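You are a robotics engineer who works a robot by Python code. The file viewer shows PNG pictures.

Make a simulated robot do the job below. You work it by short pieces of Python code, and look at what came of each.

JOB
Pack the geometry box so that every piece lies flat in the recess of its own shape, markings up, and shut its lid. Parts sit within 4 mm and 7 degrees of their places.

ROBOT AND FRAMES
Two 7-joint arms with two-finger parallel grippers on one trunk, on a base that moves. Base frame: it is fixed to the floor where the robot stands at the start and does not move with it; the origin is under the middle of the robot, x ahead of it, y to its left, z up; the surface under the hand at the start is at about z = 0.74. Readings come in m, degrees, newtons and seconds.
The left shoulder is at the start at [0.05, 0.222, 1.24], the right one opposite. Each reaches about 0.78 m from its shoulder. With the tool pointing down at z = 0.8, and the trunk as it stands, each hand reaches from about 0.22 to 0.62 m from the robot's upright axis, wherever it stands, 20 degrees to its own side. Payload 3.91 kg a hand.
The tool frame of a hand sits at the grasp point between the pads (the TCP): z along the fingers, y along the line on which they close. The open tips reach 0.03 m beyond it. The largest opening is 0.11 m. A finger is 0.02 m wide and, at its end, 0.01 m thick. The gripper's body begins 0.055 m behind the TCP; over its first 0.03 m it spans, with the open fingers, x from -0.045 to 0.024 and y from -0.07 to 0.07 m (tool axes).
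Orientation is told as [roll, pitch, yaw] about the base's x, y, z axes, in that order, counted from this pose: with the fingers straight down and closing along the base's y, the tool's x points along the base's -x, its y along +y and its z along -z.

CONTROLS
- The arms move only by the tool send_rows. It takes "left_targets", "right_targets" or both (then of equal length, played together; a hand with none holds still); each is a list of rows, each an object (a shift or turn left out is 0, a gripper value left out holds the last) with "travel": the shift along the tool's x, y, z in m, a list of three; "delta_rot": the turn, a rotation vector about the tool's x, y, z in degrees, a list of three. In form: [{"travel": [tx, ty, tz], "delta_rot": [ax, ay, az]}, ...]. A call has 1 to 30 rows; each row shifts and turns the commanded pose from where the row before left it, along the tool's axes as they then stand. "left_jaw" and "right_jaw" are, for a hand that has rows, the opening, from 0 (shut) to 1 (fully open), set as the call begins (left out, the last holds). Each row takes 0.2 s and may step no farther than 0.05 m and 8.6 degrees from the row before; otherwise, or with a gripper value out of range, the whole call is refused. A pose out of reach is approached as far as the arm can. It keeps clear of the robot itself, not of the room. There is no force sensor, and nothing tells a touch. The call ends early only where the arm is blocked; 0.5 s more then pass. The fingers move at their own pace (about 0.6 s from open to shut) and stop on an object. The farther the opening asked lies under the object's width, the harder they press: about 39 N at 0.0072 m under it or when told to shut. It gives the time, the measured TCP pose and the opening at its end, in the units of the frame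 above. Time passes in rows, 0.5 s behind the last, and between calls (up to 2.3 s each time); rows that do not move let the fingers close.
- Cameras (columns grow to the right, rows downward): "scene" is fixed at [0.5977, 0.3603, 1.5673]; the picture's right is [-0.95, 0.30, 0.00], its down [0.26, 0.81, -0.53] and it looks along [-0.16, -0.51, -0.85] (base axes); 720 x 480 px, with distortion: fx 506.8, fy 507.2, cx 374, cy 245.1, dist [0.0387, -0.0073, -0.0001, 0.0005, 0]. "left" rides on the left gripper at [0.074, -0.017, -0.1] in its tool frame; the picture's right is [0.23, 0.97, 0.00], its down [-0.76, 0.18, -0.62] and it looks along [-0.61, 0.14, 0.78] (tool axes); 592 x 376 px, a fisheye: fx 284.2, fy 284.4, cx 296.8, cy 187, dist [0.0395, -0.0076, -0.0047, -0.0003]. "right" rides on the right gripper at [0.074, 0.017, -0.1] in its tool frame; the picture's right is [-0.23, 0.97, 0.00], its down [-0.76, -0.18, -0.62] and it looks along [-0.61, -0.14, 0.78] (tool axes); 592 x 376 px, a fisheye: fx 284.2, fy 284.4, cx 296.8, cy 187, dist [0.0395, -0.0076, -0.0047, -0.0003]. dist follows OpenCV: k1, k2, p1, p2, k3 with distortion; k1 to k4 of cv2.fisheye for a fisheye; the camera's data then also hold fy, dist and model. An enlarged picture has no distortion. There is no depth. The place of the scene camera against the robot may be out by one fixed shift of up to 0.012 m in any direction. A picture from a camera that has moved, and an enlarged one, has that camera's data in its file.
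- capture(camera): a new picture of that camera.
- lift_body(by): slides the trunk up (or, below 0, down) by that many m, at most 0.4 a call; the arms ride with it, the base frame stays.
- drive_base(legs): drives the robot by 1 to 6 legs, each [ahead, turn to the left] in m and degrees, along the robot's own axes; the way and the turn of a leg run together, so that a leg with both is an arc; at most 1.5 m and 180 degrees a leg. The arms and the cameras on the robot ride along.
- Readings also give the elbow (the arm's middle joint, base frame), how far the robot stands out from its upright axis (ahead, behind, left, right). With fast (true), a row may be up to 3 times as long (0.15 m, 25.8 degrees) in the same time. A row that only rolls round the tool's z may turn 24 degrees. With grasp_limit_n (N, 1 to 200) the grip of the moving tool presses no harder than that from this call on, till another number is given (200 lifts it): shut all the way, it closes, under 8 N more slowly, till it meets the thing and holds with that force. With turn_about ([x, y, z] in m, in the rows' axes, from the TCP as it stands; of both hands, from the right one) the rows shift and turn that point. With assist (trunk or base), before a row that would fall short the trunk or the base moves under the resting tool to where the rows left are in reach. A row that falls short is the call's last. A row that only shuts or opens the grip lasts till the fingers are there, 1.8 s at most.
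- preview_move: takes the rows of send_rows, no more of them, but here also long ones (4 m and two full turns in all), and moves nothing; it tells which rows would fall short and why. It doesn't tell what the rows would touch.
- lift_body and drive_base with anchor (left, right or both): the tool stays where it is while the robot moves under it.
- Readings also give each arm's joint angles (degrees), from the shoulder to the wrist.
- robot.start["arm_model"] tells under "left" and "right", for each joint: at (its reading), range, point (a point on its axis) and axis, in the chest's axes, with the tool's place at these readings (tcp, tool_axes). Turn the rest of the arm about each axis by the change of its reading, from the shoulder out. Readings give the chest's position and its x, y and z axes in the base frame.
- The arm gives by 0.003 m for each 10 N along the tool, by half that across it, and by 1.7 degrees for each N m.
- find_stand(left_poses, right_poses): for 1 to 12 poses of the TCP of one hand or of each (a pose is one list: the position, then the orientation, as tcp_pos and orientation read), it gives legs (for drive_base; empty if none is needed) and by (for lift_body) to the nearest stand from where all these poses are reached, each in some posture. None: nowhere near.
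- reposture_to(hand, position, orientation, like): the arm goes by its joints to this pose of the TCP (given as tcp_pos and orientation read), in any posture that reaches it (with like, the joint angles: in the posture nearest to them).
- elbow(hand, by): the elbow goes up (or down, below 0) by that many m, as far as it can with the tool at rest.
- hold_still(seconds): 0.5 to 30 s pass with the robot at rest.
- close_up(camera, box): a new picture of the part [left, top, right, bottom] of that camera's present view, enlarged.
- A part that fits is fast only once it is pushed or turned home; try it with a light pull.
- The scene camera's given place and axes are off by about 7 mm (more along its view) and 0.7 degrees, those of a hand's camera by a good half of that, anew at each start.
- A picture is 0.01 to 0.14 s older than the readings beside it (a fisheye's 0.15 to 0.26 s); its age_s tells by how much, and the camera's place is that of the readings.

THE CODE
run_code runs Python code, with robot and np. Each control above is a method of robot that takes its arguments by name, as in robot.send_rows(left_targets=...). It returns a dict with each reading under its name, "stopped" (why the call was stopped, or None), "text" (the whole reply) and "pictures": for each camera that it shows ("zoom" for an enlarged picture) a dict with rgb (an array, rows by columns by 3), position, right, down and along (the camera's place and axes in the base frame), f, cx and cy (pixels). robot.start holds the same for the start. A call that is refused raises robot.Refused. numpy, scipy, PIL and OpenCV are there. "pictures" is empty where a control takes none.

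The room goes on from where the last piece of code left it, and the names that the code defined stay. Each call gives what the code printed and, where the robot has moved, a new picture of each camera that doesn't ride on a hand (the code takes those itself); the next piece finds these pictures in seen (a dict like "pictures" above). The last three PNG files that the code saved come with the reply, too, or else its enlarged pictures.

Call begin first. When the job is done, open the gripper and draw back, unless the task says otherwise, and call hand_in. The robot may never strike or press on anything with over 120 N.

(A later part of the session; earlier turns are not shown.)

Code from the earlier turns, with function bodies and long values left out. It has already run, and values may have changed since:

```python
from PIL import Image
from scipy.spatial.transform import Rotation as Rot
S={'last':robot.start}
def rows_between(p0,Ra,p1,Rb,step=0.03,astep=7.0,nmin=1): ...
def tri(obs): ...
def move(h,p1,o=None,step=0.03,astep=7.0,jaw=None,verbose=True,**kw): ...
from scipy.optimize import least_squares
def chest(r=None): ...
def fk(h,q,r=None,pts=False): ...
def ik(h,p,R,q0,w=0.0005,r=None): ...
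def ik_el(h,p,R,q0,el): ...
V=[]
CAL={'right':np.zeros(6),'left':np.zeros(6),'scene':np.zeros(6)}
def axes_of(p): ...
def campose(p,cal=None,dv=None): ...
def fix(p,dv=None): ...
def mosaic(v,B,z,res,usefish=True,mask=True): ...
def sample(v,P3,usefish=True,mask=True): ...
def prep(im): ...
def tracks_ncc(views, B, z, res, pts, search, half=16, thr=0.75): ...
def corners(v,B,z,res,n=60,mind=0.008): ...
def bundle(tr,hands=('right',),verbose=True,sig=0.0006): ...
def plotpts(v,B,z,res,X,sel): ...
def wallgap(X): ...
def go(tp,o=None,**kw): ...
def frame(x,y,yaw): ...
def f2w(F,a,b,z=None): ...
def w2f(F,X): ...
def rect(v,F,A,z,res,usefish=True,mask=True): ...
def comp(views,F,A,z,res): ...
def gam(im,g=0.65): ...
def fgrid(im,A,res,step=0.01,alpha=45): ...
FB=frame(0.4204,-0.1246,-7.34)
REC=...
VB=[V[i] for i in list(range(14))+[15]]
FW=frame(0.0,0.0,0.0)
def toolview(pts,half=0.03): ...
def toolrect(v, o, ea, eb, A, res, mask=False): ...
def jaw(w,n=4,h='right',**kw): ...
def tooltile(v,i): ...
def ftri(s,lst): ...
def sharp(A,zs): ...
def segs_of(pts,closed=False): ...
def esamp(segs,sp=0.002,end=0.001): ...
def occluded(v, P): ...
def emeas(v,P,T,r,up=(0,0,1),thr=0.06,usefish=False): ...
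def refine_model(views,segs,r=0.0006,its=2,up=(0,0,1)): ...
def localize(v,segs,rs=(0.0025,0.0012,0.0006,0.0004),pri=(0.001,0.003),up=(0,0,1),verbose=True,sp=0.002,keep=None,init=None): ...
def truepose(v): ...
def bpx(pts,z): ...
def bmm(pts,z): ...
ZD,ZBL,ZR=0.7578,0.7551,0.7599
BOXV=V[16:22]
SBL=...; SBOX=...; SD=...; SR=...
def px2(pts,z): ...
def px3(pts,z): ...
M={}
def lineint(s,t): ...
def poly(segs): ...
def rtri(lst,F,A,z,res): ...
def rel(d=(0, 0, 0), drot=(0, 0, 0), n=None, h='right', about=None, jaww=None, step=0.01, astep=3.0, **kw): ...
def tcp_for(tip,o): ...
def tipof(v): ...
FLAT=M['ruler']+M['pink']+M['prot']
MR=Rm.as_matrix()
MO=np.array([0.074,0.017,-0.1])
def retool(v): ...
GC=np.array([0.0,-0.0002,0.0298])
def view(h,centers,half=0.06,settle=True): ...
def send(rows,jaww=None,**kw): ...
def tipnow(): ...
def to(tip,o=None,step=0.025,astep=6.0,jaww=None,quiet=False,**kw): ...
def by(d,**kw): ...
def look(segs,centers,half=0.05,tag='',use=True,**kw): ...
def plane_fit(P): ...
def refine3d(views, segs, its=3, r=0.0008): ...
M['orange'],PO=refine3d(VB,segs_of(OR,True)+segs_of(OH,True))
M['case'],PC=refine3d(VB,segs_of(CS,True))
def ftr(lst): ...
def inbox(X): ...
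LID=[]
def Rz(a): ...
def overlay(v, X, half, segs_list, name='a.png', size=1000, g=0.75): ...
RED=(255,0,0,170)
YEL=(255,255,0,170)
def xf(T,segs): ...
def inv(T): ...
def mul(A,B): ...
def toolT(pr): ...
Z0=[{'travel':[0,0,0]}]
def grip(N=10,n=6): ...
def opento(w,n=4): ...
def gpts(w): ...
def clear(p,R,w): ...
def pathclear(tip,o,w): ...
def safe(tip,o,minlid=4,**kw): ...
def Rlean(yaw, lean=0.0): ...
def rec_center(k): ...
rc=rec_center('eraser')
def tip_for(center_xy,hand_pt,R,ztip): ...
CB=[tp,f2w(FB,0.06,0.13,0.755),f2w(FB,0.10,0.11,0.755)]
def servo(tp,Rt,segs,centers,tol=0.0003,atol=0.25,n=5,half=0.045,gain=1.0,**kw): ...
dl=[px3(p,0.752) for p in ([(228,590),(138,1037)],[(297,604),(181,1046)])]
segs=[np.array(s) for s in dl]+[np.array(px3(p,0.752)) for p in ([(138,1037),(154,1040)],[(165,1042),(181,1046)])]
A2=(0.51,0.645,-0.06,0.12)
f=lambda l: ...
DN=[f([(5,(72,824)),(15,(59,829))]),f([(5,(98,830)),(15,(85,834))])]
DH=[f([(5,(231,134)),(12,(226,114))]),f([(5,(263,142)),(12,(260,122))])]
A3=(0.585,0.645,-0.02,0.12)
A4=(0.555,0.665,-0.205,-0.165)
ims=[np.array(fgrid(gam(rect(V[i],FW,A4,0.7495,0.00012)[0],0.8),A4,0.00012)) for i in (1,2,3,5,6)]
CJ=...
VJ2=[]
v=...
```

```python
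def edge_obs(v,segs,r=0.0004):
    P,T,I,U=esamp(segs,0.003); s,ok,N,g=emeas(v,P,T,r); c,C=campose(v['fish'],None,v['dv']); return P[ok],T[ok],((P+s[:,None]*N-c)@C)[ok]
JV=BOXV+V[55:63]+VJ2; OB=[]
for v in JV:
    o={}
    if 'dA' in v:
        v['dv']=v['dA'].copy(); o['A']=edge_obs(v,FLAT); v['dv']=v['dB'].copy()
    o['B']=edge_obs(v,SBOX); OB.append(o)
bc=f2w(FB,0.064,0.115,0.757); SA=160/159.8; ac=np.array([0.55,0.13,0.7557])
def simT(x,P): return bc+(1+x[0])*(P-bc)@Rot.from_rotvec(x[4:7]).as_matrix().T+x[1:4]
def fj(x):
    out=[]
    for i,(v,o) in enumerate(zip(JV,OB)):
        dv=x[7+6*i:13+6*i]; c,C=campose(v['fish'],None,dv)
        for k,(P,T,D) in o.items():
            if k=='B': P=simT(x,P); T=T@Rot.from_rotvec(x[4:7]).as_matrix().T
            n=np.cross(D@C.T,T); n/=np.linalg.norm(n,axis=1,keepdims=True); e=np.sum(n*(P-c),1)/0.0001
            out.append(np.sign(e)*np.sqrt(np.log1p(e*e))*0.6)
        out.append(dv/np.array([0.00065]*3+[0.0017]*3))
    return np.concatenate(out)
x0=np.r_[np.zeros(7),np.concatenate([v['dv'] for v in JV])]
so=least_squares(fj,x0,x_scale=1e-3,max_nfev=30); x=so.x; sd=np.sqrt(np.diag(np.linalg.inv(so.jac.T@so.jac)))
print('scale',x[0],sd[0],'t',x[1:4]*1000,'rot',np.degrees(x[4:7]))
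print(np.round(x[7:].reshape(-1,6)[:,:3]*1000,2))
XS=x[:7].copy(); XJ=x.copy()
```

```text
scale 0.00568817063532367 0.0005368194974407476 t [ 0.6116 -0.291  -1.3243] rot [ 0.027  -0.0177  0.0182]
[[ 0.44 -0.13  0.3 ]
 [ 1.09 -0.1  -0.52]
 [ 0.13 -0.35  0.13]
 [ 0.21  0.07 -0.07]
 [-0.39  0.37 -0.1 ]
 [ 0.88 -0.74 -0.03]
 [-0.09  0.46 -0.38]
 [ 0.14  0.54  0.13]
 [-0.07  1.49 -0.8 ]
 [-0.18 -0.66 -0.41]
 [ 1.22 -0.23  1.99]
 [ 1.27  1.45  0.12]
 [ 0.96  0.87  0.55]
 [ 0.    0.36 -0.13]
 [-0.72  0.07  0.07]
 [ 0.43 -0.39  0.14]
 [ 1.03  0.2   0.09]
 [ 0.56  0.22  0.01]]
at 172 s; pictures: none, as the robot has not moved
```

```python
RECW={k:simT(XS,np.array([f2w(FB,a/1000,b/1000,ZBL) for b,a in p])) for k,p in REC.items()}
SD=[simT(XS,s) for s in SD]; SBL=[simT(XS,s) for s in SBL]; SR=[simT(XS,s) for s in SR]; SBOX=SD+SBL+SR
LID=[simT(XS,np.array(x)[None])[0] for x in LID]
for i,v in enumerate(JV): v['dv']=XJ[7+6*i:13+6*i].copy()
ZD=float(np.mean([s[:,2] for s in SD])); ZBL=float(np.mean([s[:,2] for s in SBL])); ZR=float(np.mean([s[:,2] for s in SR]))
rim=poly(SR); d=(rim[1]-rim[0])+(rim[2]-rim[3]); BY=float(np.degrees(np.arctan2(d[1],d[0]))+90)
FB0=FB; FB=FBt=frame(rim[0][0],rim[0][1],BY); print(ZD,ZBL,ZR,BY,FB[0]); print([inbox(x) for x in rim]); print([inbox(x) for x in LID])
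for i,s in enumerate(SD): print(i,inbox(s[0])[:2],inbox(s[1])[:2])
for k in RECW: print(k,[inbox(x)[:2].tolist() for x in RECW[k]])
```

```text
0.7564737680943568 0.7537594080833367 0.7585915952830891 -7.671985012648335 [ 0.4213 -0.1237]
[array([  0. ,   0. , 758.6]), array([232.9,   0.1, 758.5]), array([232.9, 127.3, 758.5]), array([  0.1, 127.4, 758.7])]
[array([ 25.8, 142.2, 782.5]), array([ 90.2, 165.5, 842.4]), array([107.4, 165.1, 843.1]), array([ 49.9, 175.5, 866.3]), array([181.3, 174.3, 866.9]), array([ 96.1, 185. , 883.9]), array([ 96.1, 188.6, 891.4]), array([134.9, 186.9, 892.5]), array([135.5, 183.6, 884.8])]
0 [15.6 92.7] [15.6 97.2]
1 [15.8 97.4] [ 34.7 102.4]
2 [ 34.6 102.2] [ 34.6 122.6]
3 [ 34.8 123. ] [196.9 123. ]
4 [196.8 122.7] [196.9 112.1]
5 [196.8 112.7] [207.7 112.5]
6 [207.8 112.2] [207.9  92.9]
7 [207.7  93.1] [224.5  93.1]
8 [224.5  93. ] [226.7  90.8]
9 [226.7  90.8] [226.7  21.8]
10 [226.6  21.8] [223.4  19.9]
11 [223.4  19.9] [215.9  24. ]
12 [215.9  23.9] [215.8  14.7]
13 [215.7  14.8] [185.6  14.7]
14 [185.8  14.6] [185.7   5.9]
15 [185.7   5.7] [169.6   5.5]
16 [169.7   6. ] [169.6  14.7]
17 [169.5  14.8] [156.8  14.8]
18 [156.8  14.6] [156.9   4.7]
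19 [156.8   4.5] [58.9  4.5]
20 [58.5  4.6] [58.6 17.6]
21 [58.8 17.2] [20.7 17.2]
22 [20.5 17.3] [20.5 22.7]
23 [20.5 22.9] [ 8.8 11.3]
24 [ 8.7 11. ] [ 4.7 12.6]
25 [ 4.6 12.7] [ 4.6 90.5]
26 [ 4.7 90.8] [ 7.2 93.1]
27 [ 7.5 93.1] [15.9 93.1]
28 [130.6  96.7] [167.3  96.1]
29 [167.5  96.2] [167.5  92.6]
30 [167.4  93.1] [130.4  93.1]
31 [130.3  92.7] [130.4  96.3]
32 [26.  28.4] [72.6 75. ]
33 [72.9 75.1] [82.  75.1]
34 [81.7 74.8] [81.7 84.1]
35 [82.1 84.4] [112.   83.9]
36 [112.1  84. ] [139.9  67.9]
37 [139.8  67.7] [124.3  68.5]
38 [124.4  68.5] [106.4  63.2]
39 [106.5  63.4] [106.6  60.7]
40 [106.4  60.4] [102.4  60.4]
41 [102.4  60.4] [92.4 58.2]
42 [92.4 58.2] [83.1 54.1]
43 [82.8 54.5] [74.3 48.3]
44 [74.6 48. ] [70.7 43.6]
45 [70.8 43.5] [66. 37.]
46 [65.9 37. ] [59.9 37. ]
47 [59.6 37.1] [59.6 28.3]
48 [59.9 28.2] [26.2 28.2]
49 [136.2  51.7] [153.7  52.6]
50 [153.6  52.4] [153.7  42.3]
51 [153.6  42.4] [169.7  42.5]
52 [169.9  42.3] [169.9  50.5]
53 [169.6  50.4] [206.5  29. ]
54 [206.5  29. ] [185.6  29.1]
55 [185.8  29.1] [185.7  37.8]
56 [185.7  38. ] [169.5  37.8]
57 [169.8  37.9] [169.6  29.2]
58 [169.4  29. ] [153.6  29. ]
59 [154.2  29.5] [147.5  41.1]
60 [147.5  41.1] [140.8  48.5]
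61 [140.8  48.5] [136.3  51.7]
pencil [[21.2, 28.2], [114.8, 28.1], [114.8, 17.7], [21.1, 17.7]]
compass [[16.1, 97.3], [16.1, 90.1], [34.7, 85.0], [66.1, 84.7], [118.3, 83.6], [130.7, 84.7], [129.8, 104.9], [99.0, 112.5], [87.9, 112.4], [81.9, 111.9], [66.1, 109.9]]
divider [[106.7, 63.3], [106.6, 56.2], [124.5, 51.2], [203.9, 55.1], [216.4, 56.6], [216.4, 62.9], [203.9, 64.5], [124.7, 68.6]]
case [[139.5, 29.0], [215.3, 29.0], [215.3, 14.8], [139.4, 14.9]]
eraser [[167.4, 112.1], [207.5, 112.2], [207.5, 90.8], [167.4, 90.8]]
at 172 s; pictures: none, as the robot has not moved
```

```python
def clear(p,R,w):
    X=p+gpts(w)@R.T; ab=w2f(FB,X); a,b,z=ab[:,0],ab[:,1],X[:,2]
    s,c=np.sin(np.radians(20.9)),np.cos(np.radians(20.9))
    u=(a-0.1334)*s+(z-0.7587)*c; n=-(a-0.1334)*c+(z-0.7587)*s
    d=np.sqrt(np.maximum(0,np.maximum(-u,u-0.144))**2+np.maximum(0,np.maximum(-0.005-b,b-0.238))**2+np.maximum(0,np.maximum(n,-0.008-n))**2)
    return dict(lid=round(float(d.min())*1000,1),side=round((0.283-b).min()*1000),back=round(min(wallgap(x)[1] for x in X)*1000))
S['est']=truepose(V[66])
dh=(DH[0]+DH[1])/2; dn=(DN[0]+DN[1])/2; dc=(dh+dn)/2; dyaw=np.degrees(np.arctan2(*(dn-dh)[[1,0]])); print(dc,dyaw)
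safe([0.56,0.03,0.81],[0,0,80],jaww=0.020); safe([dc[0],dc[1],0.785],[0,0,dyaw])
BG=FLAT+M['divider']; CD=[[0.615,0.09,0.755],[0.60,0.03,0.752],[0.54,0.045,0.752],[0.50,0.08,0.755]]
v=look(BG,CD,half=0.04)
to([dc[0],dc[1],0.758],[0,0,dyaw],step=0.008); v=look(BG,CD,half=0.04)
to([dc[0],dc[1],0.7488],[0,0,dyaw],step=0.004); v=look(BG,CD,half=0.04)
overlay(v,dc,0.06,[(BG,RED)])
```

```text
[0.5739 0.0348 0.7501] 166.8057420030918
clear {'lid': 67.8, 'side': 307, 'back': 176}
to [560.  30. 810.] read [0.5611, 0.0307, 0.8387] [0.4, -0.1, 80.1] w 0.0202 q [28.0, 61.7, -57.8, 109.3, 57.2, -75.8, -21.7] elbow 0.201
clear {'lid': 74.6, 'side': 348, 'back': 125}
to [573.9  34.8 785. ] read [0.5737, 0.0357, 0.815] [-0.4, -0.3, 167.2] w 0.0202 q [35.9, 59.8, -69.0, 103.0, 58.3, -70.0, -108.3] elbow 0.216
 v67 tip [574.19  35.82 785.27] [  0.15  -0.   167.1 ] q 155 0.71 dv [ 1.12  1.05 -0.24] vs est [0.3  0.99 0.27] w 0.0202
to [573.9  34.8 758. ] read [0.5743, 0.0341, 0.7862] [-0.3, -0.3, 167.1] w 0.0202 q [34.1, 57.3, -70.0, 98.3, 56.6, -66.7, -109.4] elbow 0.222
 v68 tip [574.05  34.8  756.66] [  0.02  -0.01 167.04] q 123 0.80 dv [ 0.08  0.73 -2.06] vs est [ 0.17 -0.03 -1.34] w 0.0202
to [573.9  34.8 748.8] read [0.574, 0.0342, 0.7783] [-0.3, -0.3, 166.5] w 0.0202 q [33.6, 56.4, -70.2, 96.9, 56.1, -65.7, -109.2] elbow 0.223
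 v69 tip [574.04  34.85 748.58] [  0.08   0.07 166.58] q 131 0.89 dv [ 0.31  0.71 -0.99] vs est [ 0.15  0.03 -0.22] w 0.0202
at 182 s; pictures: scene, a.png
```

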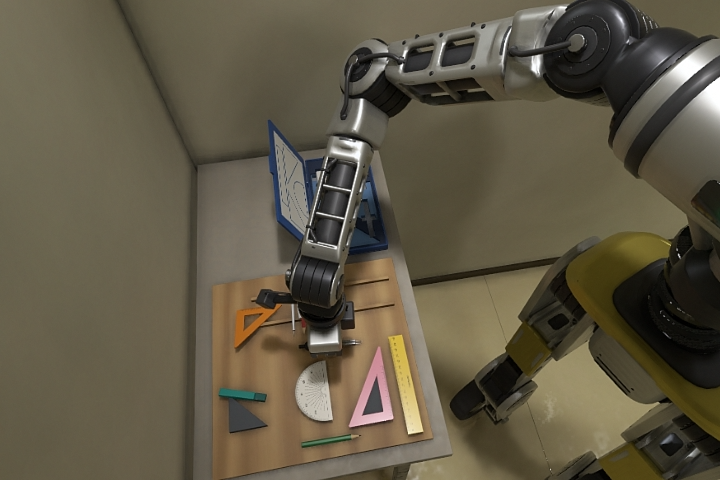

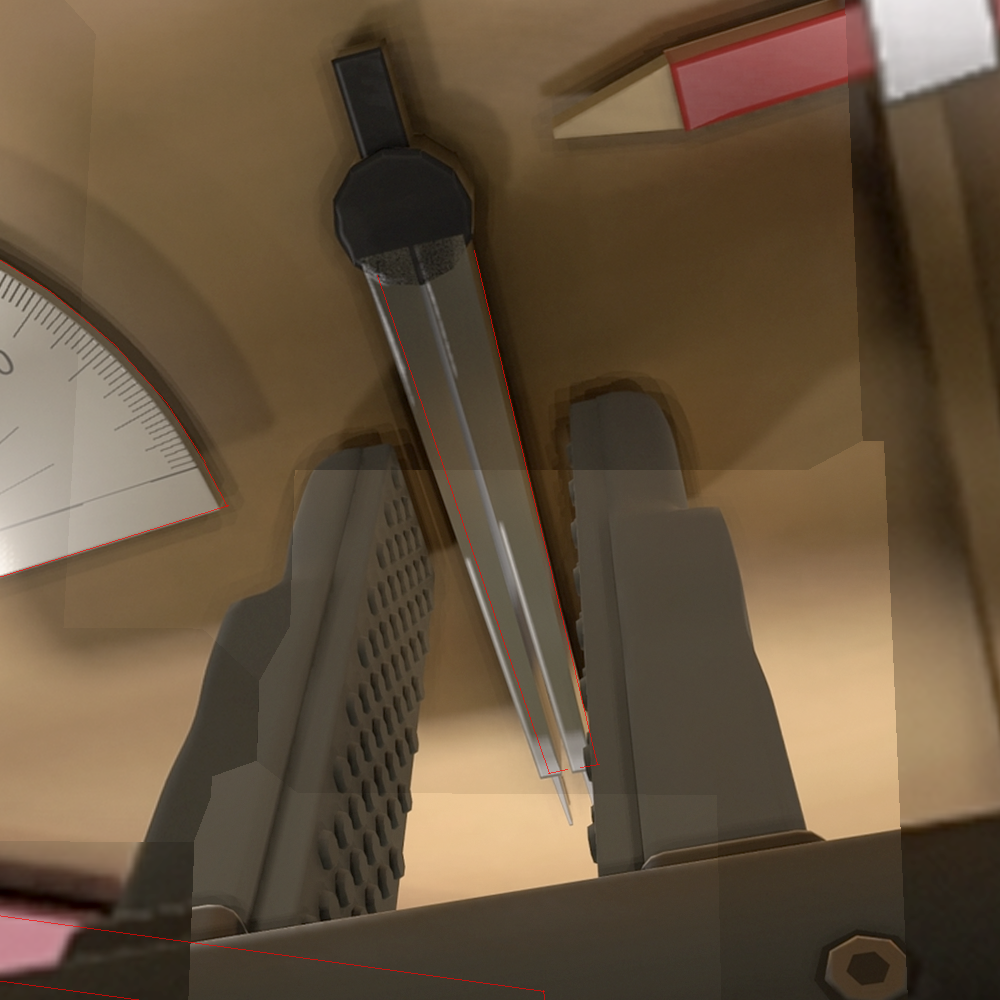

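```python
def outn(segs,hole=False,up=np.array([0,0,1.])):
    P=np.array([s[0] for s in segs]); c=P.mean(0); out=[]
    for s in segs:
        n=np.cross(up,s[1]-s[0]); n/=np.linalg.norm(n)
        if n@(s.mean(0)-c)<0: n=-n
        out.append(-n if hole else n)
    return out
def upof(c): u=np.array([-c[0],-c[1],1.]); return u/np.linalg.norm(u)
UP={k:np.array([0,0,1.]) for k in ('ruler','pink','prot','divider','eraser')}; UP['orange']=upof(PO); UP['case']=upof(PC)
ON={'ruler':outn(M['ruler']),'prot':outn(M['prot']),'pink':outn(M['pink'][:6])+outn(M['pink'][6:],True),
    'orange':outn(M['orange'][:6],False,UP['orange'])+outn(M['orange'][6:],True,UP['orange']),'case':outn(M['case'],False,UP['case']),'divider':outn(M['divider'])}
TH={k:0.0024 for k in ('ruler','prot','pink','orange')}; TH['divider']=0.006; TH['case']=0.006
def sil(k,cam,both=False):
    out=[]
    for s,n in zip(M[k],ON[k]):
        vis=(cam-s.mean(0))@n>0
        if not vis or both: out.append(s)
        if vis: out.append(s-UP[k]*TH[k])
    return out
for k in ('ruler','prot','pink','orange'):
    est=[]
    for v in VB+VJ2:
        if 'dA' in v: pass
        c,_=campose(v['fish'],None,v['dv'])
        for s,n in zip(M[k],ON[k]):
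            d=c-s.mean(0); tn=(d@n)/(d@UP[k])
            if tn<0.35 or np.linalg.norm(s[1]-s[0])<0.005: continue
            P,T,I,U=esamp([s-UP[k]*TH[k]]); sv,ok,N,g=emeas(v,P,T,0.0005,UP[k])
            if ok.sum()>=2: est+=list(TH[k]+(sv*(N@n))[ok]/tn)
    print(k,len(est),np.percentile(est,[25,50,75])*1000)
```

```text
ruler 177 [2.3441 2.3817 2.4846]
prot 478 [1.8445 1.9333 2.0242]
pink 244 [1.9548 2.05   2.4357]
orange 361 [2.0026 2.1304 2.2904]
at 182 s; pictures: none, as the robot has not moved
```

```python
TH.update(ruler=0.00235,prot=0.00195,pink=0.0021,orange=0.00215)
CAMT=MO+MR@CAL['right'][:3]
def camnow(): p,R=S['est']; return p+R@CAMT
def sils(keys,cam=None): cam=camnow() if cam is None else cam; return sum([sil(k,cam) for k in keys],[])
def pos_px(v,X,half,size,px):
    # ray (origin, direction) of a pixel in an overlay picture
    c,C=campose(v['fish'],None,v.get('dv')); d=np.array(X,float)-c; L=np.linalg.norm(d); d/=L
    e1=C[:,0]-d*(C[:,0]@d); e1/=np.linalg.norm(e1); e2=np.cross(d,e1); u=(np.array(px)-size/2)*2*half/size
    return c,np.array(X)+u[0]*e1+u[1]*e2-c
def px_onz(v,X,half,size,px,z):
    c,d=pos_px(v,X,half,size,px); return c+d*(z-c[2])/d[2]
CD=[[0.615,0.085,0.755],[0.59,0.03,0.752],[0.51,0.075,0.755]]
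v=look(sils(['prot','pink','ruler','divider']),CD,half=0.05)
grip(10)
v=look(sils(['prot','pink','ruler']),CD,half=0.05); vg=v; HOLD=inv(toolT(truepose(v)))
DM=M['divider']+[np.array([DH[0],DH[1]])]
I1=overlay(v,dc+[0.01,0,0],0.06,[(DM+M['prot'],RED)],None,900)
by([0,0,0.02],step=0.007)
p,R=S['est']; v=view('right',[tipnow()[0]+R@[0.02,0,0]],half=0.06); v['dv']=np.zeros(6); print(v['w'])
Tm=mul(toolT(truepose(v)),HOLD)
I2=overlay(v,Tm[0]@(dc+[0.01,0,0])+Tm[1],0.06,[(xf(Tm,DM),RED)],None,900)
Image.fromarray(np.hstack([I1,I2])).save('a.png')
```

```text
v70 tip [574.35  33.01 749.89] [ -0.    -0.12 166.54] q 198 0.88 dv [ 0.7  -1.09  0.23] vs est [ 0.31 -1.84  1.31] w 0.0202
grip 0.0089
 v71 tip [574.38  33.41 749.59] [ -0.03  -0.19 166.54] q 134 0.98 dv [ 0.62 -0.73 -0.05] vs est [ 0.02  0.4  -0.3 ] w 0.0089
to [574.4  33.4 769.6] read [0.573, 0.0345, 0.7993] [-0.2, -0.2, 166.5] w 0.0089 q [34.6, 58.7, -69.4, 100.7, 57.2, -68.1, -108.3] elbow 0.216
0.0089
at 187 s; pictures: scene, a.png
```

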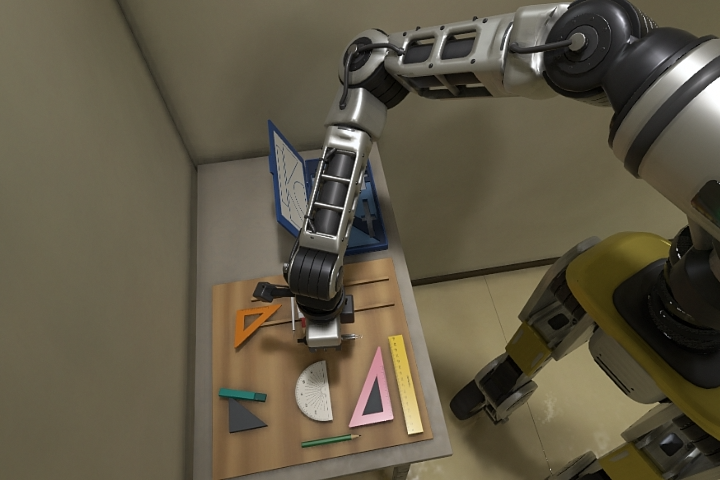

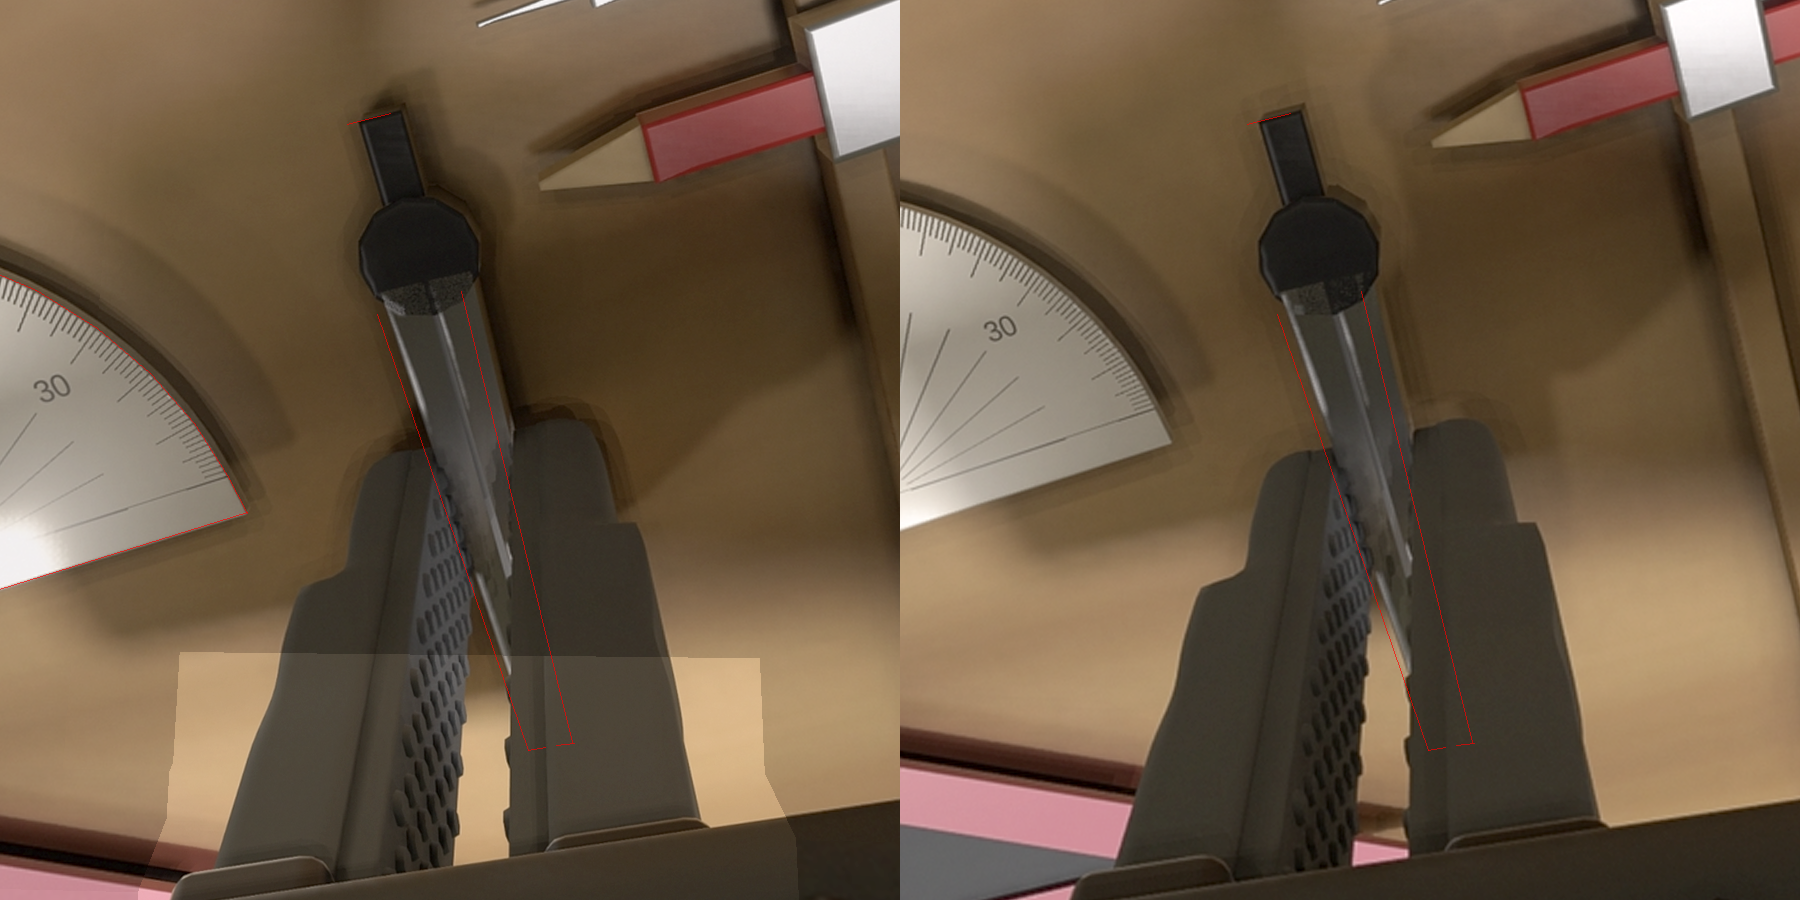

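```python
def w2t(X,T=None): T=HOLD if T is None else T; return T[0]@X+T[1]
Xc=dc+[0.01,0,0]
h0=w2t(px_onz(vg,Xc,0.06,900,(359,123),0.7512)); h1=w2t(px_onz(vg,Xc,0.06,900,(401,112),0.7512)); hc=w2t(px_onz(vg,Xc,0.06,900,(419,257),0.7523))
print(h0*1000,h1*1000,hc*1000,w2t(dc)*1000)
he=(h0+h1)/2; ax=np.array([0.010,GC[1],he[2]])-he; ax/=np.linalg.norm(ax); dev=np.degrees(np.arctan2(ax[1],-ax[0])); print('axis',ax,dev)
dcen=he+ax*0.10790/2; print(dcen*1000)
Rp=Rlean(BY-90-dev,0); print((Rp@ax),FB[2])
rc=f2w(FB,0.05975,0.1615)
tp=tip_for(rc,dcen,Rp,ZD+0.0008); print(inbox(tp))
safe([0.56,0.03,0.81],[0,0,80]); safe([0.52,-0.03,0.82],[0,0,0]); safe([0.47,-0.13,0.82],[0,0,-80]); safe(tp+[0,0,0.04],Rp)
safe(tp+[0,0,0.013],Rp,step=0.012)
CB=[tp,f2w(FB,0.035,0.11,0.755),f2w(FB,0.09,0.11,0.755)]
v=look(SBOX,CB,half=0.045)
```

```text
[52.9711 -2.9713 28.0155] [52.9668  2.0897 28.0125] [36.1889 -0.3351 26.9686] [-0.8096 -1.4649 29.2422]
axis [-1.      0.0056  0.    ] 0.32106636999349136
[-0.9802 -0.1385 28.014 ]
[-0.1335 -0.991   0.    ] [-0.1335 -0.991 ]
[160.5  59.7 757.3]
clear {'lid': 72.1, 'side': 347, 'back': 124}
to [560.  30. 810.] read [0.5575, 0.0305, 0.8409] [0.1, -0.6, 79.7] w 0.0089 q [27.8, 62.4, -57.8, 110.2, 57.4, -75.2, -20.9] elbow 0.201
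clear {'lid': 67.6, 'side': 327, 'back': 173}
to [520. -30. 820.] read [0.5188, -0.0282, 0.8493] [0.1, -0.3, -0.1] w 0.0089 q [11.5, 75.8, -47.2, 118.5, 58.7, -67.4, 57.2] elbow 0.151
clear {'lid': 55.4, 'side': 222, 'back': 215}
to [ 470. -130.  820.] read [0.4679, -0.1281, 0.8489] [0.2, 0.4, -80.0] w 0.0089 q [-1.2, 98.1, -53.6, 119.0, 65.0, -38.7, 131.8] elbow 0.135
clear {'lid': 56.5, 'side': 67, 'back': 235}
to [ 459.  -290.7  797.3] read [0.4577, -0.2888, 0.8257] [0.2, 0.5, -97.9] w 0.0089 q [0.4, 100.5, -69.2, 91.2, 115.8, -22.9, 89.2] elbow 0.132
clear {'lid': 46.9, 'side': 67, 'back': 236}
to [ 459.  -290.7  770.3] read [0.4582, -0.29, 0.7981] [0.1, 0.4, -97.9] w 0.0089 q [-0.4, 95.4, -68.5, 86.9, 112.9, -22.7, 90.5] elbow 0.13
 v73 tip [ 458.45 -289.4   768.72] [  0.1    0.52 -97.91] q 480 0.93 dv [0.4  0.75 0.48] vs est [-0.53  1.31 -1.55] w 0.0089
at 200 s; pictures: scene, 591_zoom.png, 592_zoom.png, 593_zoom.png
```

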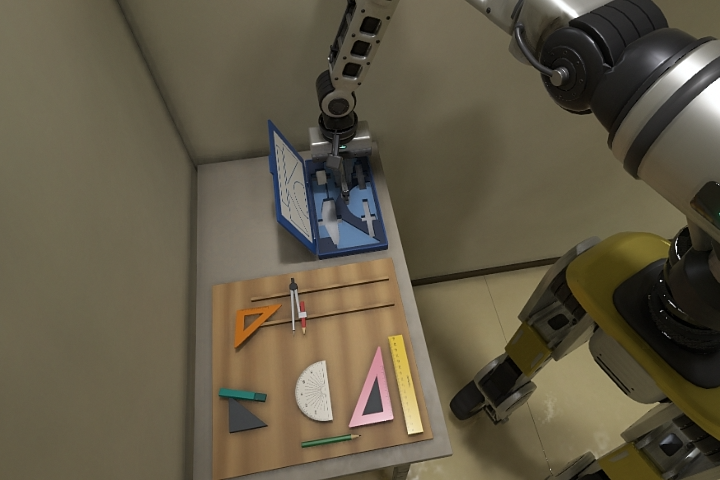

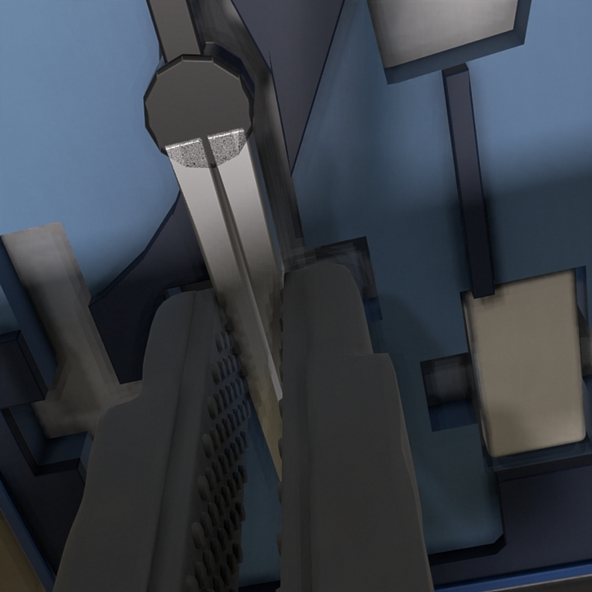

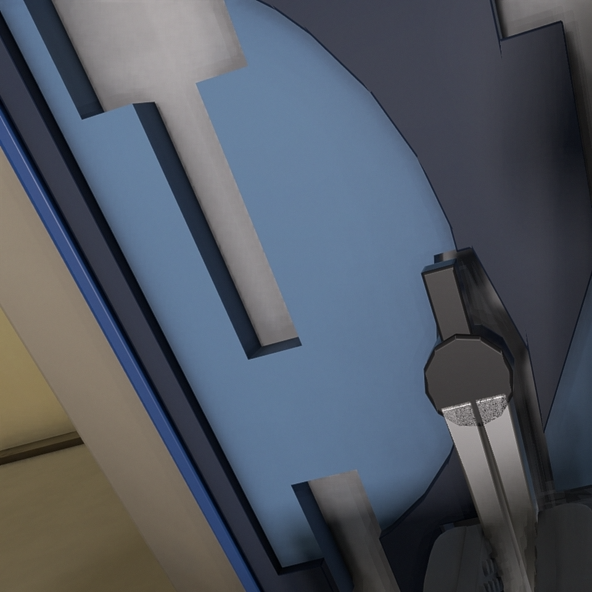

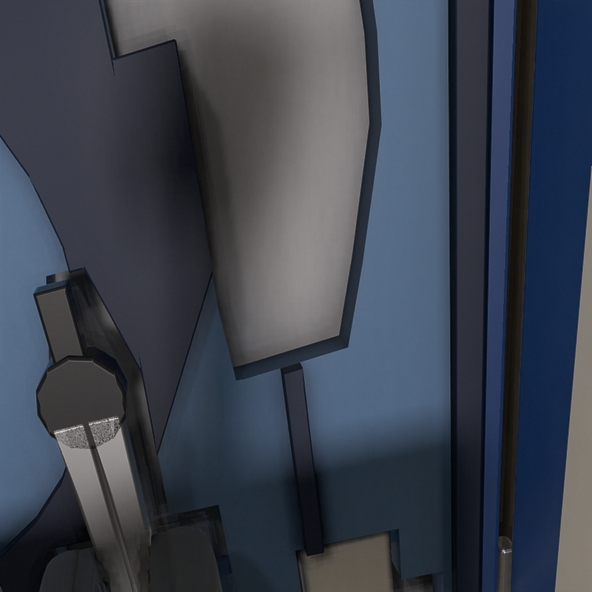

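```python
def nudge(d,drot=None):
    t,R=tipnow(); Rg=R if drot is None else Rot.from_rotvec(np.radians(drot)).as_matrix()@R
    return to(t+np.array(d,float),Rg,step=0.004,quiet=True)
def servo(tp,Rt,segs,centers,tol=0.00035,atol=0.3,ttol=0.6,n=5,half=0.045,ztol=0.0004,**kw):
    for i in range(n):
        t,R=tipnow(); e=tp-t; ea=np.degrees(Rot.from_matrix(Rt@R.T).as_rotvec())
        ea[:2]*=np.abs(ea[:2])>ttol; ea[2]*=abs(ea[2])>atol
        ea=np.sign(ea)*np.maximum(np.abs(ea)-0.2,0)
        nudge(e*(1.0 if i==0 else 0.8),ea if ea.any() else None)
        v=look(segs() if callable(segs) else segs,centers,half=half,**kw); t,R=tipnow(); e=t-tp; ea=np.degrees(Rot.from_matrix(R@Rt.T).as_rotvec())
        print('    err a,b,z mm',np.round(np.array([e[:2]@FB[1],e[:2]@FB[2],e[2]])*1000,2),'deg',np.round(ea,2))
        if np.linalg.norm(e[:2])<tol and abs(e[2])<ztol and abs(ea[2])<atol*1.2: break
    return v
v=servo(tp+[0,0,0.0045],Rp,SBOX,CB,ztol=0.0007)
v=servo(tp,Rp,SBOX,CB,n=3,tol=0.0005)
overlay(v,tp+np.r_[-FB[2]*0.025,0],0.045,[(SBOX,YEL)])
```

```text
v74 tip [ 459.19 -289.47  761.61] [  0.14   0.52 -97.89] q 481 0.90 dv [ 0.02 -0.32 -0.25] vs est [ 0.21  1.23 -0.16] w 0.0089
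    err a,b,z mm [ 0.04 -1.25 -0.16] deg [ 0.49 -0.21  0.1 ]
 v75 tip [ 458.72 -290.42  761.49] [  0.1    0.52 -97.92] q 483 0.92 dv [ 0.12  0.39 -0.1 ] vs est [-0.3   0.04 -0.25] w 0.0089
    err a,b,z mm [-0.29 -0.25 -0.29] deg [ 0.5  -0.17  0.08]
 v76 tip [ 459.47 -291.6   762.44] [  0.17   0.52 -97.89] q 486 0.91 dv [-0.77 -0.56 -0.24] vs est [ 0.54 -0.95  0.73] w 0.0089
    err a,b,z mm [0.61 0.82 0.67] deg [ 0.49 -0.24  0.1 ]
 v77 tip [ 458.5  -291.33  761.37] [  0.09   0.54 -97.9 ] q 483 0.92 dv [ 0.68  0.48 -0.04] vs est [-0.58 -0.44 -0.54] w 0.0089
    err a,b,z mm [-0.39  0.68 -0.4 ] deg [ 0.52 -0.16  0.1 ]
 v78 tip [ 458.8  -290.31  761.3 ] [  0.05   0.53 -97.91] q 485 0.92 dv [-0.32  0.58 -0.1 ] vs est [-0.09  0.52 -0.39] w 0.0089
    err a,b,z mm [-0.23 -0.37 -0.47] deg [ 0.52 -0.13  0.09]
 v79 tip [ 459.27 -291.33  758.13] [  0.09   0.54 -97.9 ] q 489 0.90 dv [ 0.37 -0.4   0.23] vs est [ 0.29 -0.62  0.86] w 0.0089
    err a,b,z mm [0.37 0.58 0.86] deg [ 0.52 -0.16  0.09]
 v80 tip [ 458.11 -291.09  757.03] [  0.12   0.54 -97.9 ] q 493 0.89 dv [-0.23  0.41  1.3 ] vs est [-0.93 -0.25 -0.41] w 0.0089
    err a,b,z mm [-0.81  0.49 -0.24] deg [ 0.52 -0.19  0.09]
 v81 tip [ 458.46 -290.2   758.04] [  0.1    0.52 -97.9 ] q 487 0.91 dv [-0.   -0.44  0.57] vs est [-0.35  0.58  0.82] w 0.0089
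    err a,b,z mm [-0.59 -0.43  0.77] deg [ 0.5  -0.17  0.09]
at 208 s; pictures: scene, a.png
```

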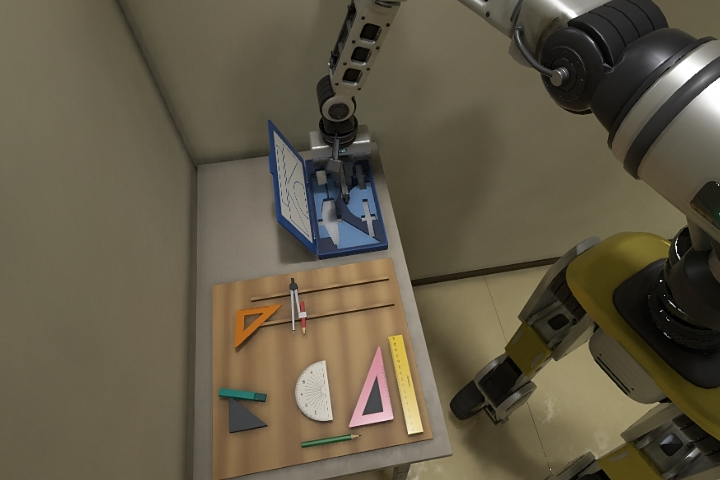

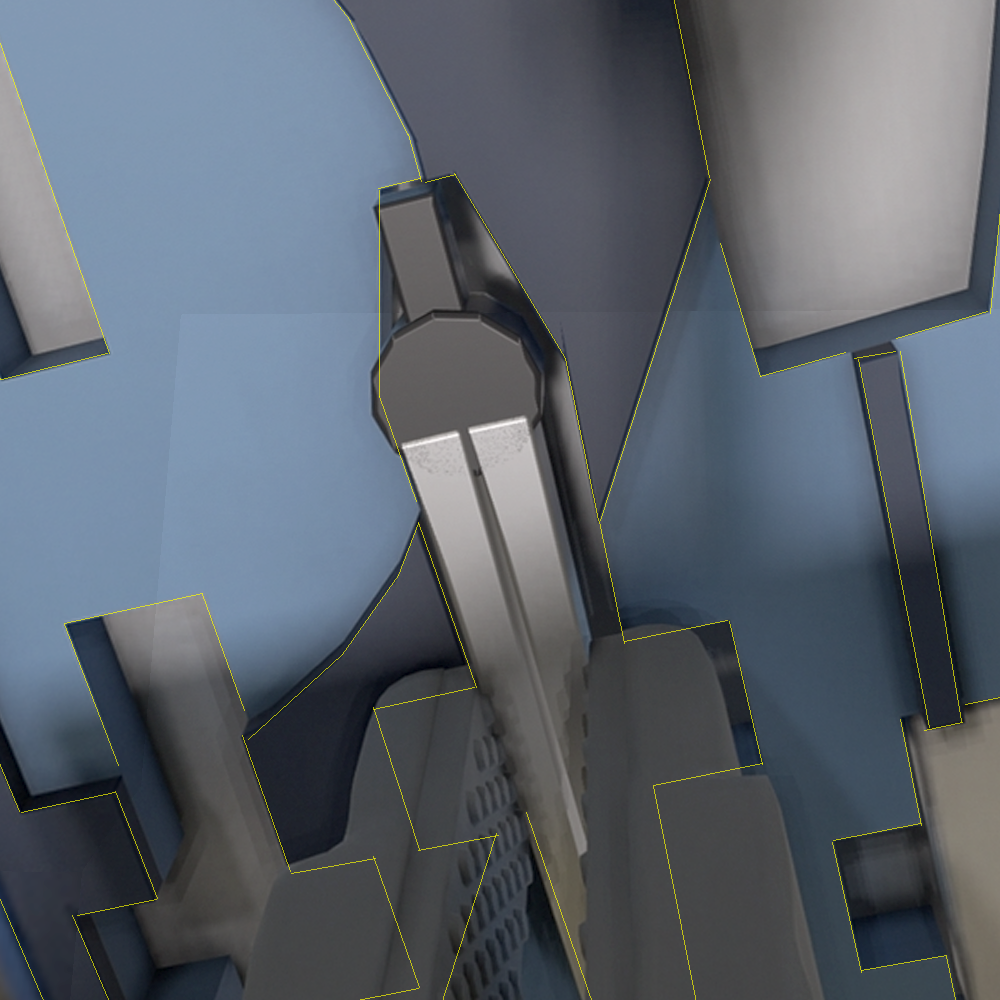

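```python
def servo2(tp,Rt,segs,centers,tol=0.0003,atol=0.2,ttol=0.7,n=5,half=0.045,ztol=0.0004,up=0.008,gain=1.0,**kw):
    for i in range(n):
        t,R=tipnow(); e=(tp-t)*(gain if i else 1); ea=np.degrees(Rot.from_matrix(Rt@R.T).as_rotvec())
        ea[:2]*=np.abs(ea[:2])>ttol; ea[2]*=(abs(ea[2])>atol*0.7)*(gain if i else 1)
        Rg=Rot.from_rotvec(np.radians(ea)).as_matrix()@R; p0,_=S['est']; p1=t+e-Rg@GC; U=np.array([0,0,up])
        pa=np.r_[p0[:2],max(p0[2],p1[2]+up/2)]
        rows=rows_between(p0,R,pa,R,0.004)+rows_between(pa,R,p1+U,Rg,0.004,2)+Z0+rows_between(p1+U,Rg,p1,Rg,0.003)
        send(rows)
        v=look(segs() if callable(segs) else segs,centers,half=half,**kw); t,R=tipnow(); e=t-tp; ea=np.degrees(Rot.from_matrix(R@Rt.T).as_rotvec())
        print('    err a,b,z mm',np.round(np.array([e[:2]@FB[1],e[:2]@FB[2],e[2]])*1000,2),'deg',np.round(ea,2))
        if np.linalg.norm(e[:2])<tol and abs(e[2])<ztol and abs(ea[2])<atol: break
    return v
v=servo2(tp+[0,0,0.0004],Rp,SBOX,CB,tol=0.0002,atol=0.3,n=5)
overlay(v,tp+np.r_[-FB[2]*0.025,0],0.045,[(SBOX,YEL)],size=700)
```

```text
v82 tip [ 460.36 -291.09  758.69] [  0.15   0.6  -97.87] q 488 0.90 dv [ 1.2   0.57 -0.2 ] vs est [ 1.38 -0.38  1.01] w 0.0089
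    err a,b,z mm [1.42 0.2  1.01] deg [ 0.57 -0.23  0.12]
 v83 tip [ 459.27 -290.61  756.84] [  0.13   0.5  -97.89] q 479 0.91 dv [0.47 0.53 0.4 ] vs est [ 0.29  0.09 -0.83] w 0.0089
    err a,b,z mm [ 0.28 -0.13 -0.83] deg [ 0.48 -0.2   0.11]
 v84 tip [ 459.71 -290.32  756.91] [  0.14   0.58 -97.87] q 480 0.89 dv [0.48 0.52 0.49] vs est [ 0.73  0.39 -0.77] w 0.0089
    err a,b,z mm [ 0.68 -0.48 -0.77] deg [ 0.56 -0.22  0.12]
 v85 tip [ 458.14 -290.43  757.3 ] [  0.09   0.53 -97.91] q 489 0.91 dv [-0.7   0.49  0.59] vs est [-0.84  0.28 -0.37] w 0.0089
    err a,b,z mm [-0.87 -0.17 -0.37] deg [ 0.51 -0.16  0.08]
 v86 tip [ 459.17 -291.8   758.35] [  0.14   0.54 -97.9 ] q 488 0.91 dv [0.18 0.28 0.08] vs est [ 0.19 -1.09  0.68] w 0.0089
    err a,b,z mm [0.33 1.06 0.68] deg [ 0.51 -0.21  0.09]
at 219 s; pictures: scene, a.png
```

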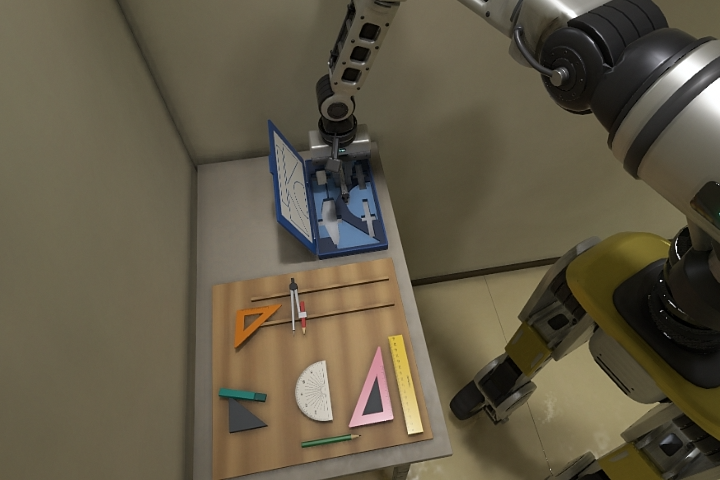

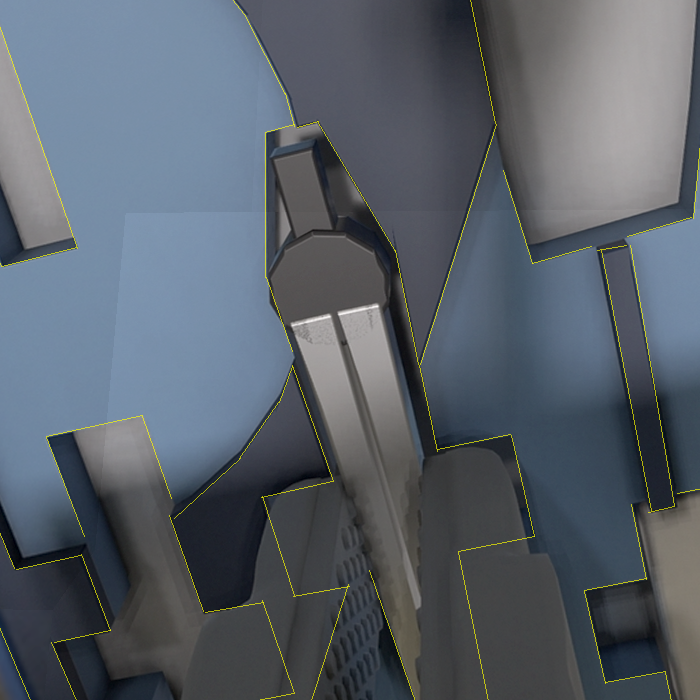

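```python
by([0,0,0.008],step=0.004,quiet=True)
CB2=CB[1:]
def trial(off,nd,tag,hold=0):
    p,R=S['est']; off=np.array(off)
    send(rows_between(p,R,p+off,R,0.01,nmin=2)+Z0+rows_between(p+off,R,p,R,1,nmin=nd)+Z0*hold)
    v=look(SBOX,CB2,half=0.045,tag=tag,use=False); print('      ',S['last']['right_joint angles'],S['last']['chest position'])
for i in range(4): trial([0,0,0.008],3,'up8')
for i in range(4): trial([-0.012,0.012,0.02],5,'diag')
for i in range(3): trial([0,0,0.0],1,'none')
Image.fromarray(V[-1]['fish']['rgb']).save('a.png')
```

```text
up8 v87 tip [ 458.99 -290.27  765.18] [  0.07   0.49 -97.9 ] q 435 0.93 dv [ 0.17 -0.39 -0.83] vs est [-0.18  1.53 -1.18] w 0.0089
       [-0.7, 94.7, -68.1, 86.1, 113.0, -22.8, 90.1] [0.1526, 0.2286, 1.2416]
up8 v88 tip [ 458.31 -290.25  766.15] [  0.07   0.5  -97.9 ] q 433 0.94 dv [1.34 1.5  0.6 ] vs est [-0.86  1.54 -0.21] w 0.0089
       [-0.8, 94.9, -68.2, 86.3, 113.2, -22.6, 90.0] [0.1526, 0.2286, 1.2416]
up8 v89 tip [ 458.47 -290.98  764.99] [  0.05   0.5  -97.9 ] q 438 0.94 dv [-0.36 -0.04  0.38] vs est [-0.7   0.82 -1.37] w 0.0089
       [-0.7, 94.7, -68.2, 86.0, 113.4, -22.7, 89.7] [0.1526, 0.2286, 1.2416]
up8 v90 tip [ 458.75 -291.35  765.19] [  0.08   0.49 -97.89] q 446 0.92 dv [-0.4   0.    0.38] vs est [-0.42  0.45 -1.16] w 0.0089
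       [-0.7, 94.7, -68.2, 85.9, 113.5, -22.8, 89.5] [0.1526, 0.2286, 1.2416]
diag v91 tip [ 459.18 -290.22  765.02] [  0.1    0.51 -97.9 ] q 442 0.92 dv [0.34 1.11 0.69] vs est [ 0.01  1.58 -1.33] w 0.0089
       [-0.9, 94.7, -67.9, 86.0, 113.0, -22.8, 90.1] [0.1526, 0.2286, 1.2416]
diag v92 tip [ 458.99 -290.96  764.76] [  0.08   0.48 -97.89] q 441 0.94 dv [0.58 0.97 0.26] vs est [-0.18  0.83 -1.59] w 0.0089
       [-0.8, 94.6, -68.0, 85.9, 113.3, -22.8, 89.7] [0.1526, 0.2286, 1.2416]
diag v93 tip [ 459.2  -290.57  765.07] [  0.07   0.49 -97.89] q 439 0.92 dv [0.6  0.96 0.16] vs est [ 0.03  1.23 -1.29] w 0.0089
       [-0.9, 94.6, -67.9, 86.0, 113.1, -22.8, 89.9] [0.1526, 0.2286, 1.2416]
diag v94 tip [ 458.95 -291.1   764.19] [  0.07   0.49 -97.88] q 440 0.93 dv [0.64 0.95 0.18] vs est [-0.21  0.7  -2.16] w 0.0089
       [-0.8, 94.5, -68.0, 85.7, 113.3, -22.8, 89.7] [0.1526, 0.2286, 1.2416]
none v95 tip [ 458.88 -291.27  764.36] [  0.07   0.47 -97.9 ] q 441 0.93 dv [0.59 0.91 0.22] vs est [-0.29  0.53 -2.  ] w 0.0089
       [-0.8, 94.5, -68.0, 85.8, 113.3, -22.8, 89.7] [0.1526, 0.2286, 1.2416]
none v96 tip [ 458.87 -291.22  764.32] [  0.07   0.47 -97.89] q 443 0.94 dv [0.58 0.95 0.3 ] vs est [-0.29  0.58 -2.03] w 0.0089
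       [-0.8, 94.5, -68.0, 85.8, 113.3, -22.8, 89.7] [0.1526, 0.2286, 1.2416]
none v97 tip [ 458.88 -291.23  764.33] [  0.07   0.46 -97.89] q 441 0.94 dv [0.59 0.94 0.21] vs est [-0.29  0.57 -2.02] w 0.0089
       [-0.8, 94.5, -68.0, 85.8, 113.3, -22.8, 89.7] [0.1526, 0.2286, 1.2416]
at 243 s; pictures: scene, a.png
```

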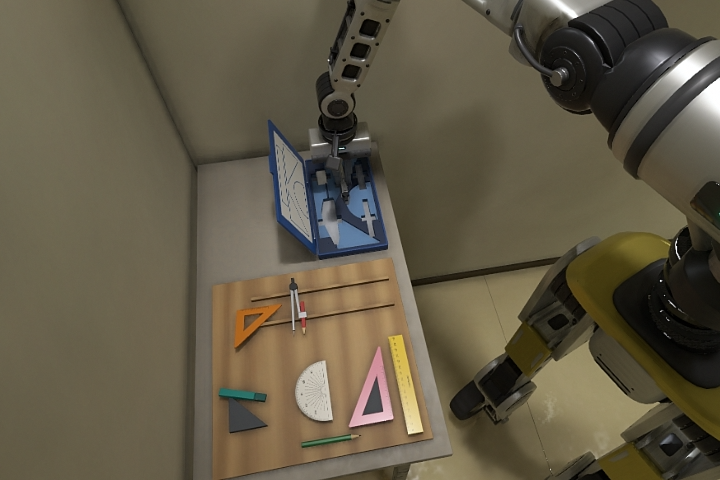

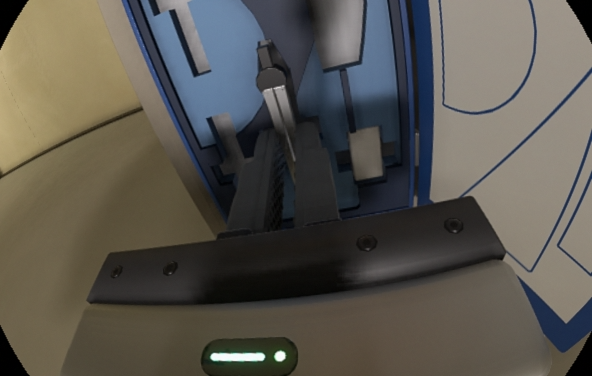

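```python
def servo3(tp,Rt,segs,centers,tol=0.0004,atol=0.25,ttol=0.8,n=12,half=0.045,zr=(-0.0007,0.0008),up=0.003,pts=None,**kw):
    for i in range(n):
        t,R=tipnow(); ea=np.degrees(Rot.from_matrix(Rt@R.T).as_rotvec())
        ea[:2]*=np.abs(ea[:2])>ttol; ea[2]*=abs(ea[2])>atol*0.8
        if i: ea*=0.6
        Rg=Rot.from_rotvec(np.radians(ea)).as_matrix()@R; p0,_=S['est']; p1=tp-Rg@GC; U=np.array([0,0,up])
        send(rows_between(p0,R,p1+U,Rg,0.004,2)+rows_between(p1+U,Rg,p1,Rg,0.002))
        v=look(segs() if callable(segs) else segs,centers,half=half,use=False,**kw)
        if v['q'][0]<40 or v['q'][1]<0.5: print('poor fit'); break
        pv,Rv=truepose(v); t=pv+Rv@GC; k=max(0.35,1/(i+1.2)); S['est']=(tp+(t-tp)*k-Rv@GC,Rv)
        e=t-tp; ea=np.degrees(Rot.from_matrix(Rv@Rt.T).as_rotvec())
        if pts is None: w=np.linalg.norm(e[:2])
        else: w=np.linalg.norm(((pts-GC)@(Rv-Rt).T+e)[:,:2],axis=1).max()
        print('    err a,b,z mm',np.round(np.array([e[:2]@FB[1],e[:2]@FB[2],e[2]])*1000,2),'deg',np.round(ea,2),'worst %.2f'%(w*1000))
        if w<tol and zr[0]<e[2]<zr[1] and (pts is not None or abs(ea[2])<atol): v['good']=True; return v
    v['good']=False; return v
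t,R=tipnow(); S['est']=(np.array([0.45885,-0.2908,0.7650])-R@GC,R)
tp2=tp+[0,0,0.0006]
v=servo3(tp2,Rp,SBOX,CB2); print(v['good'])
if v['good']:
    opento(0.014); by([0,0,0.012],step=0.006); by([0,0,0.015],jaww=0.05)
    v=look(SBOX,CB,half=0.055)
overlay(v,np.r_[rc,0.755],0.065,[])
```

```text
v98 tip [ 459.25 -290.78  757.37] [  0.09   0.51 -97.9 ] q 452 0.90 dv [0.77 0.32 0.62] vs est [ 0.27 -0.07 -0.51] w 0.0089
    err a,b,z mm [ 0.27  0.04 -0.51] deg [ 0.49 -0.16  0.09] worst 0.28
True
open 0.014
to [ 459.2 -290.8  769.5] read [0.4591, -0.2901, 0.7998] [0.1, 0.4, -97.9] w 0.014 q [-0.8, 95.4, -68.0, 86.6, 113.4, -22.8, 89.9] elbow 0.132
to [ 459.2 -290.8  784.5] read [0.4586, -0.2911, 0.8138] [0.1, 0.4, -97.9] w 0.0501 q [-0.5, 98.4, -68.5, 89.1, 115.3, -22.7, 89.0] elbow 0.133
 v99 tip [ 458.85 -291.76  784.27] [  0.07   0.6  -97.9 ] q 643 0.91 dv [1.22 0.06 1.61] vs est [-0.36 -0.99 -0.18] w 0.0501
at 248 s; pictures: scene, a.png
```

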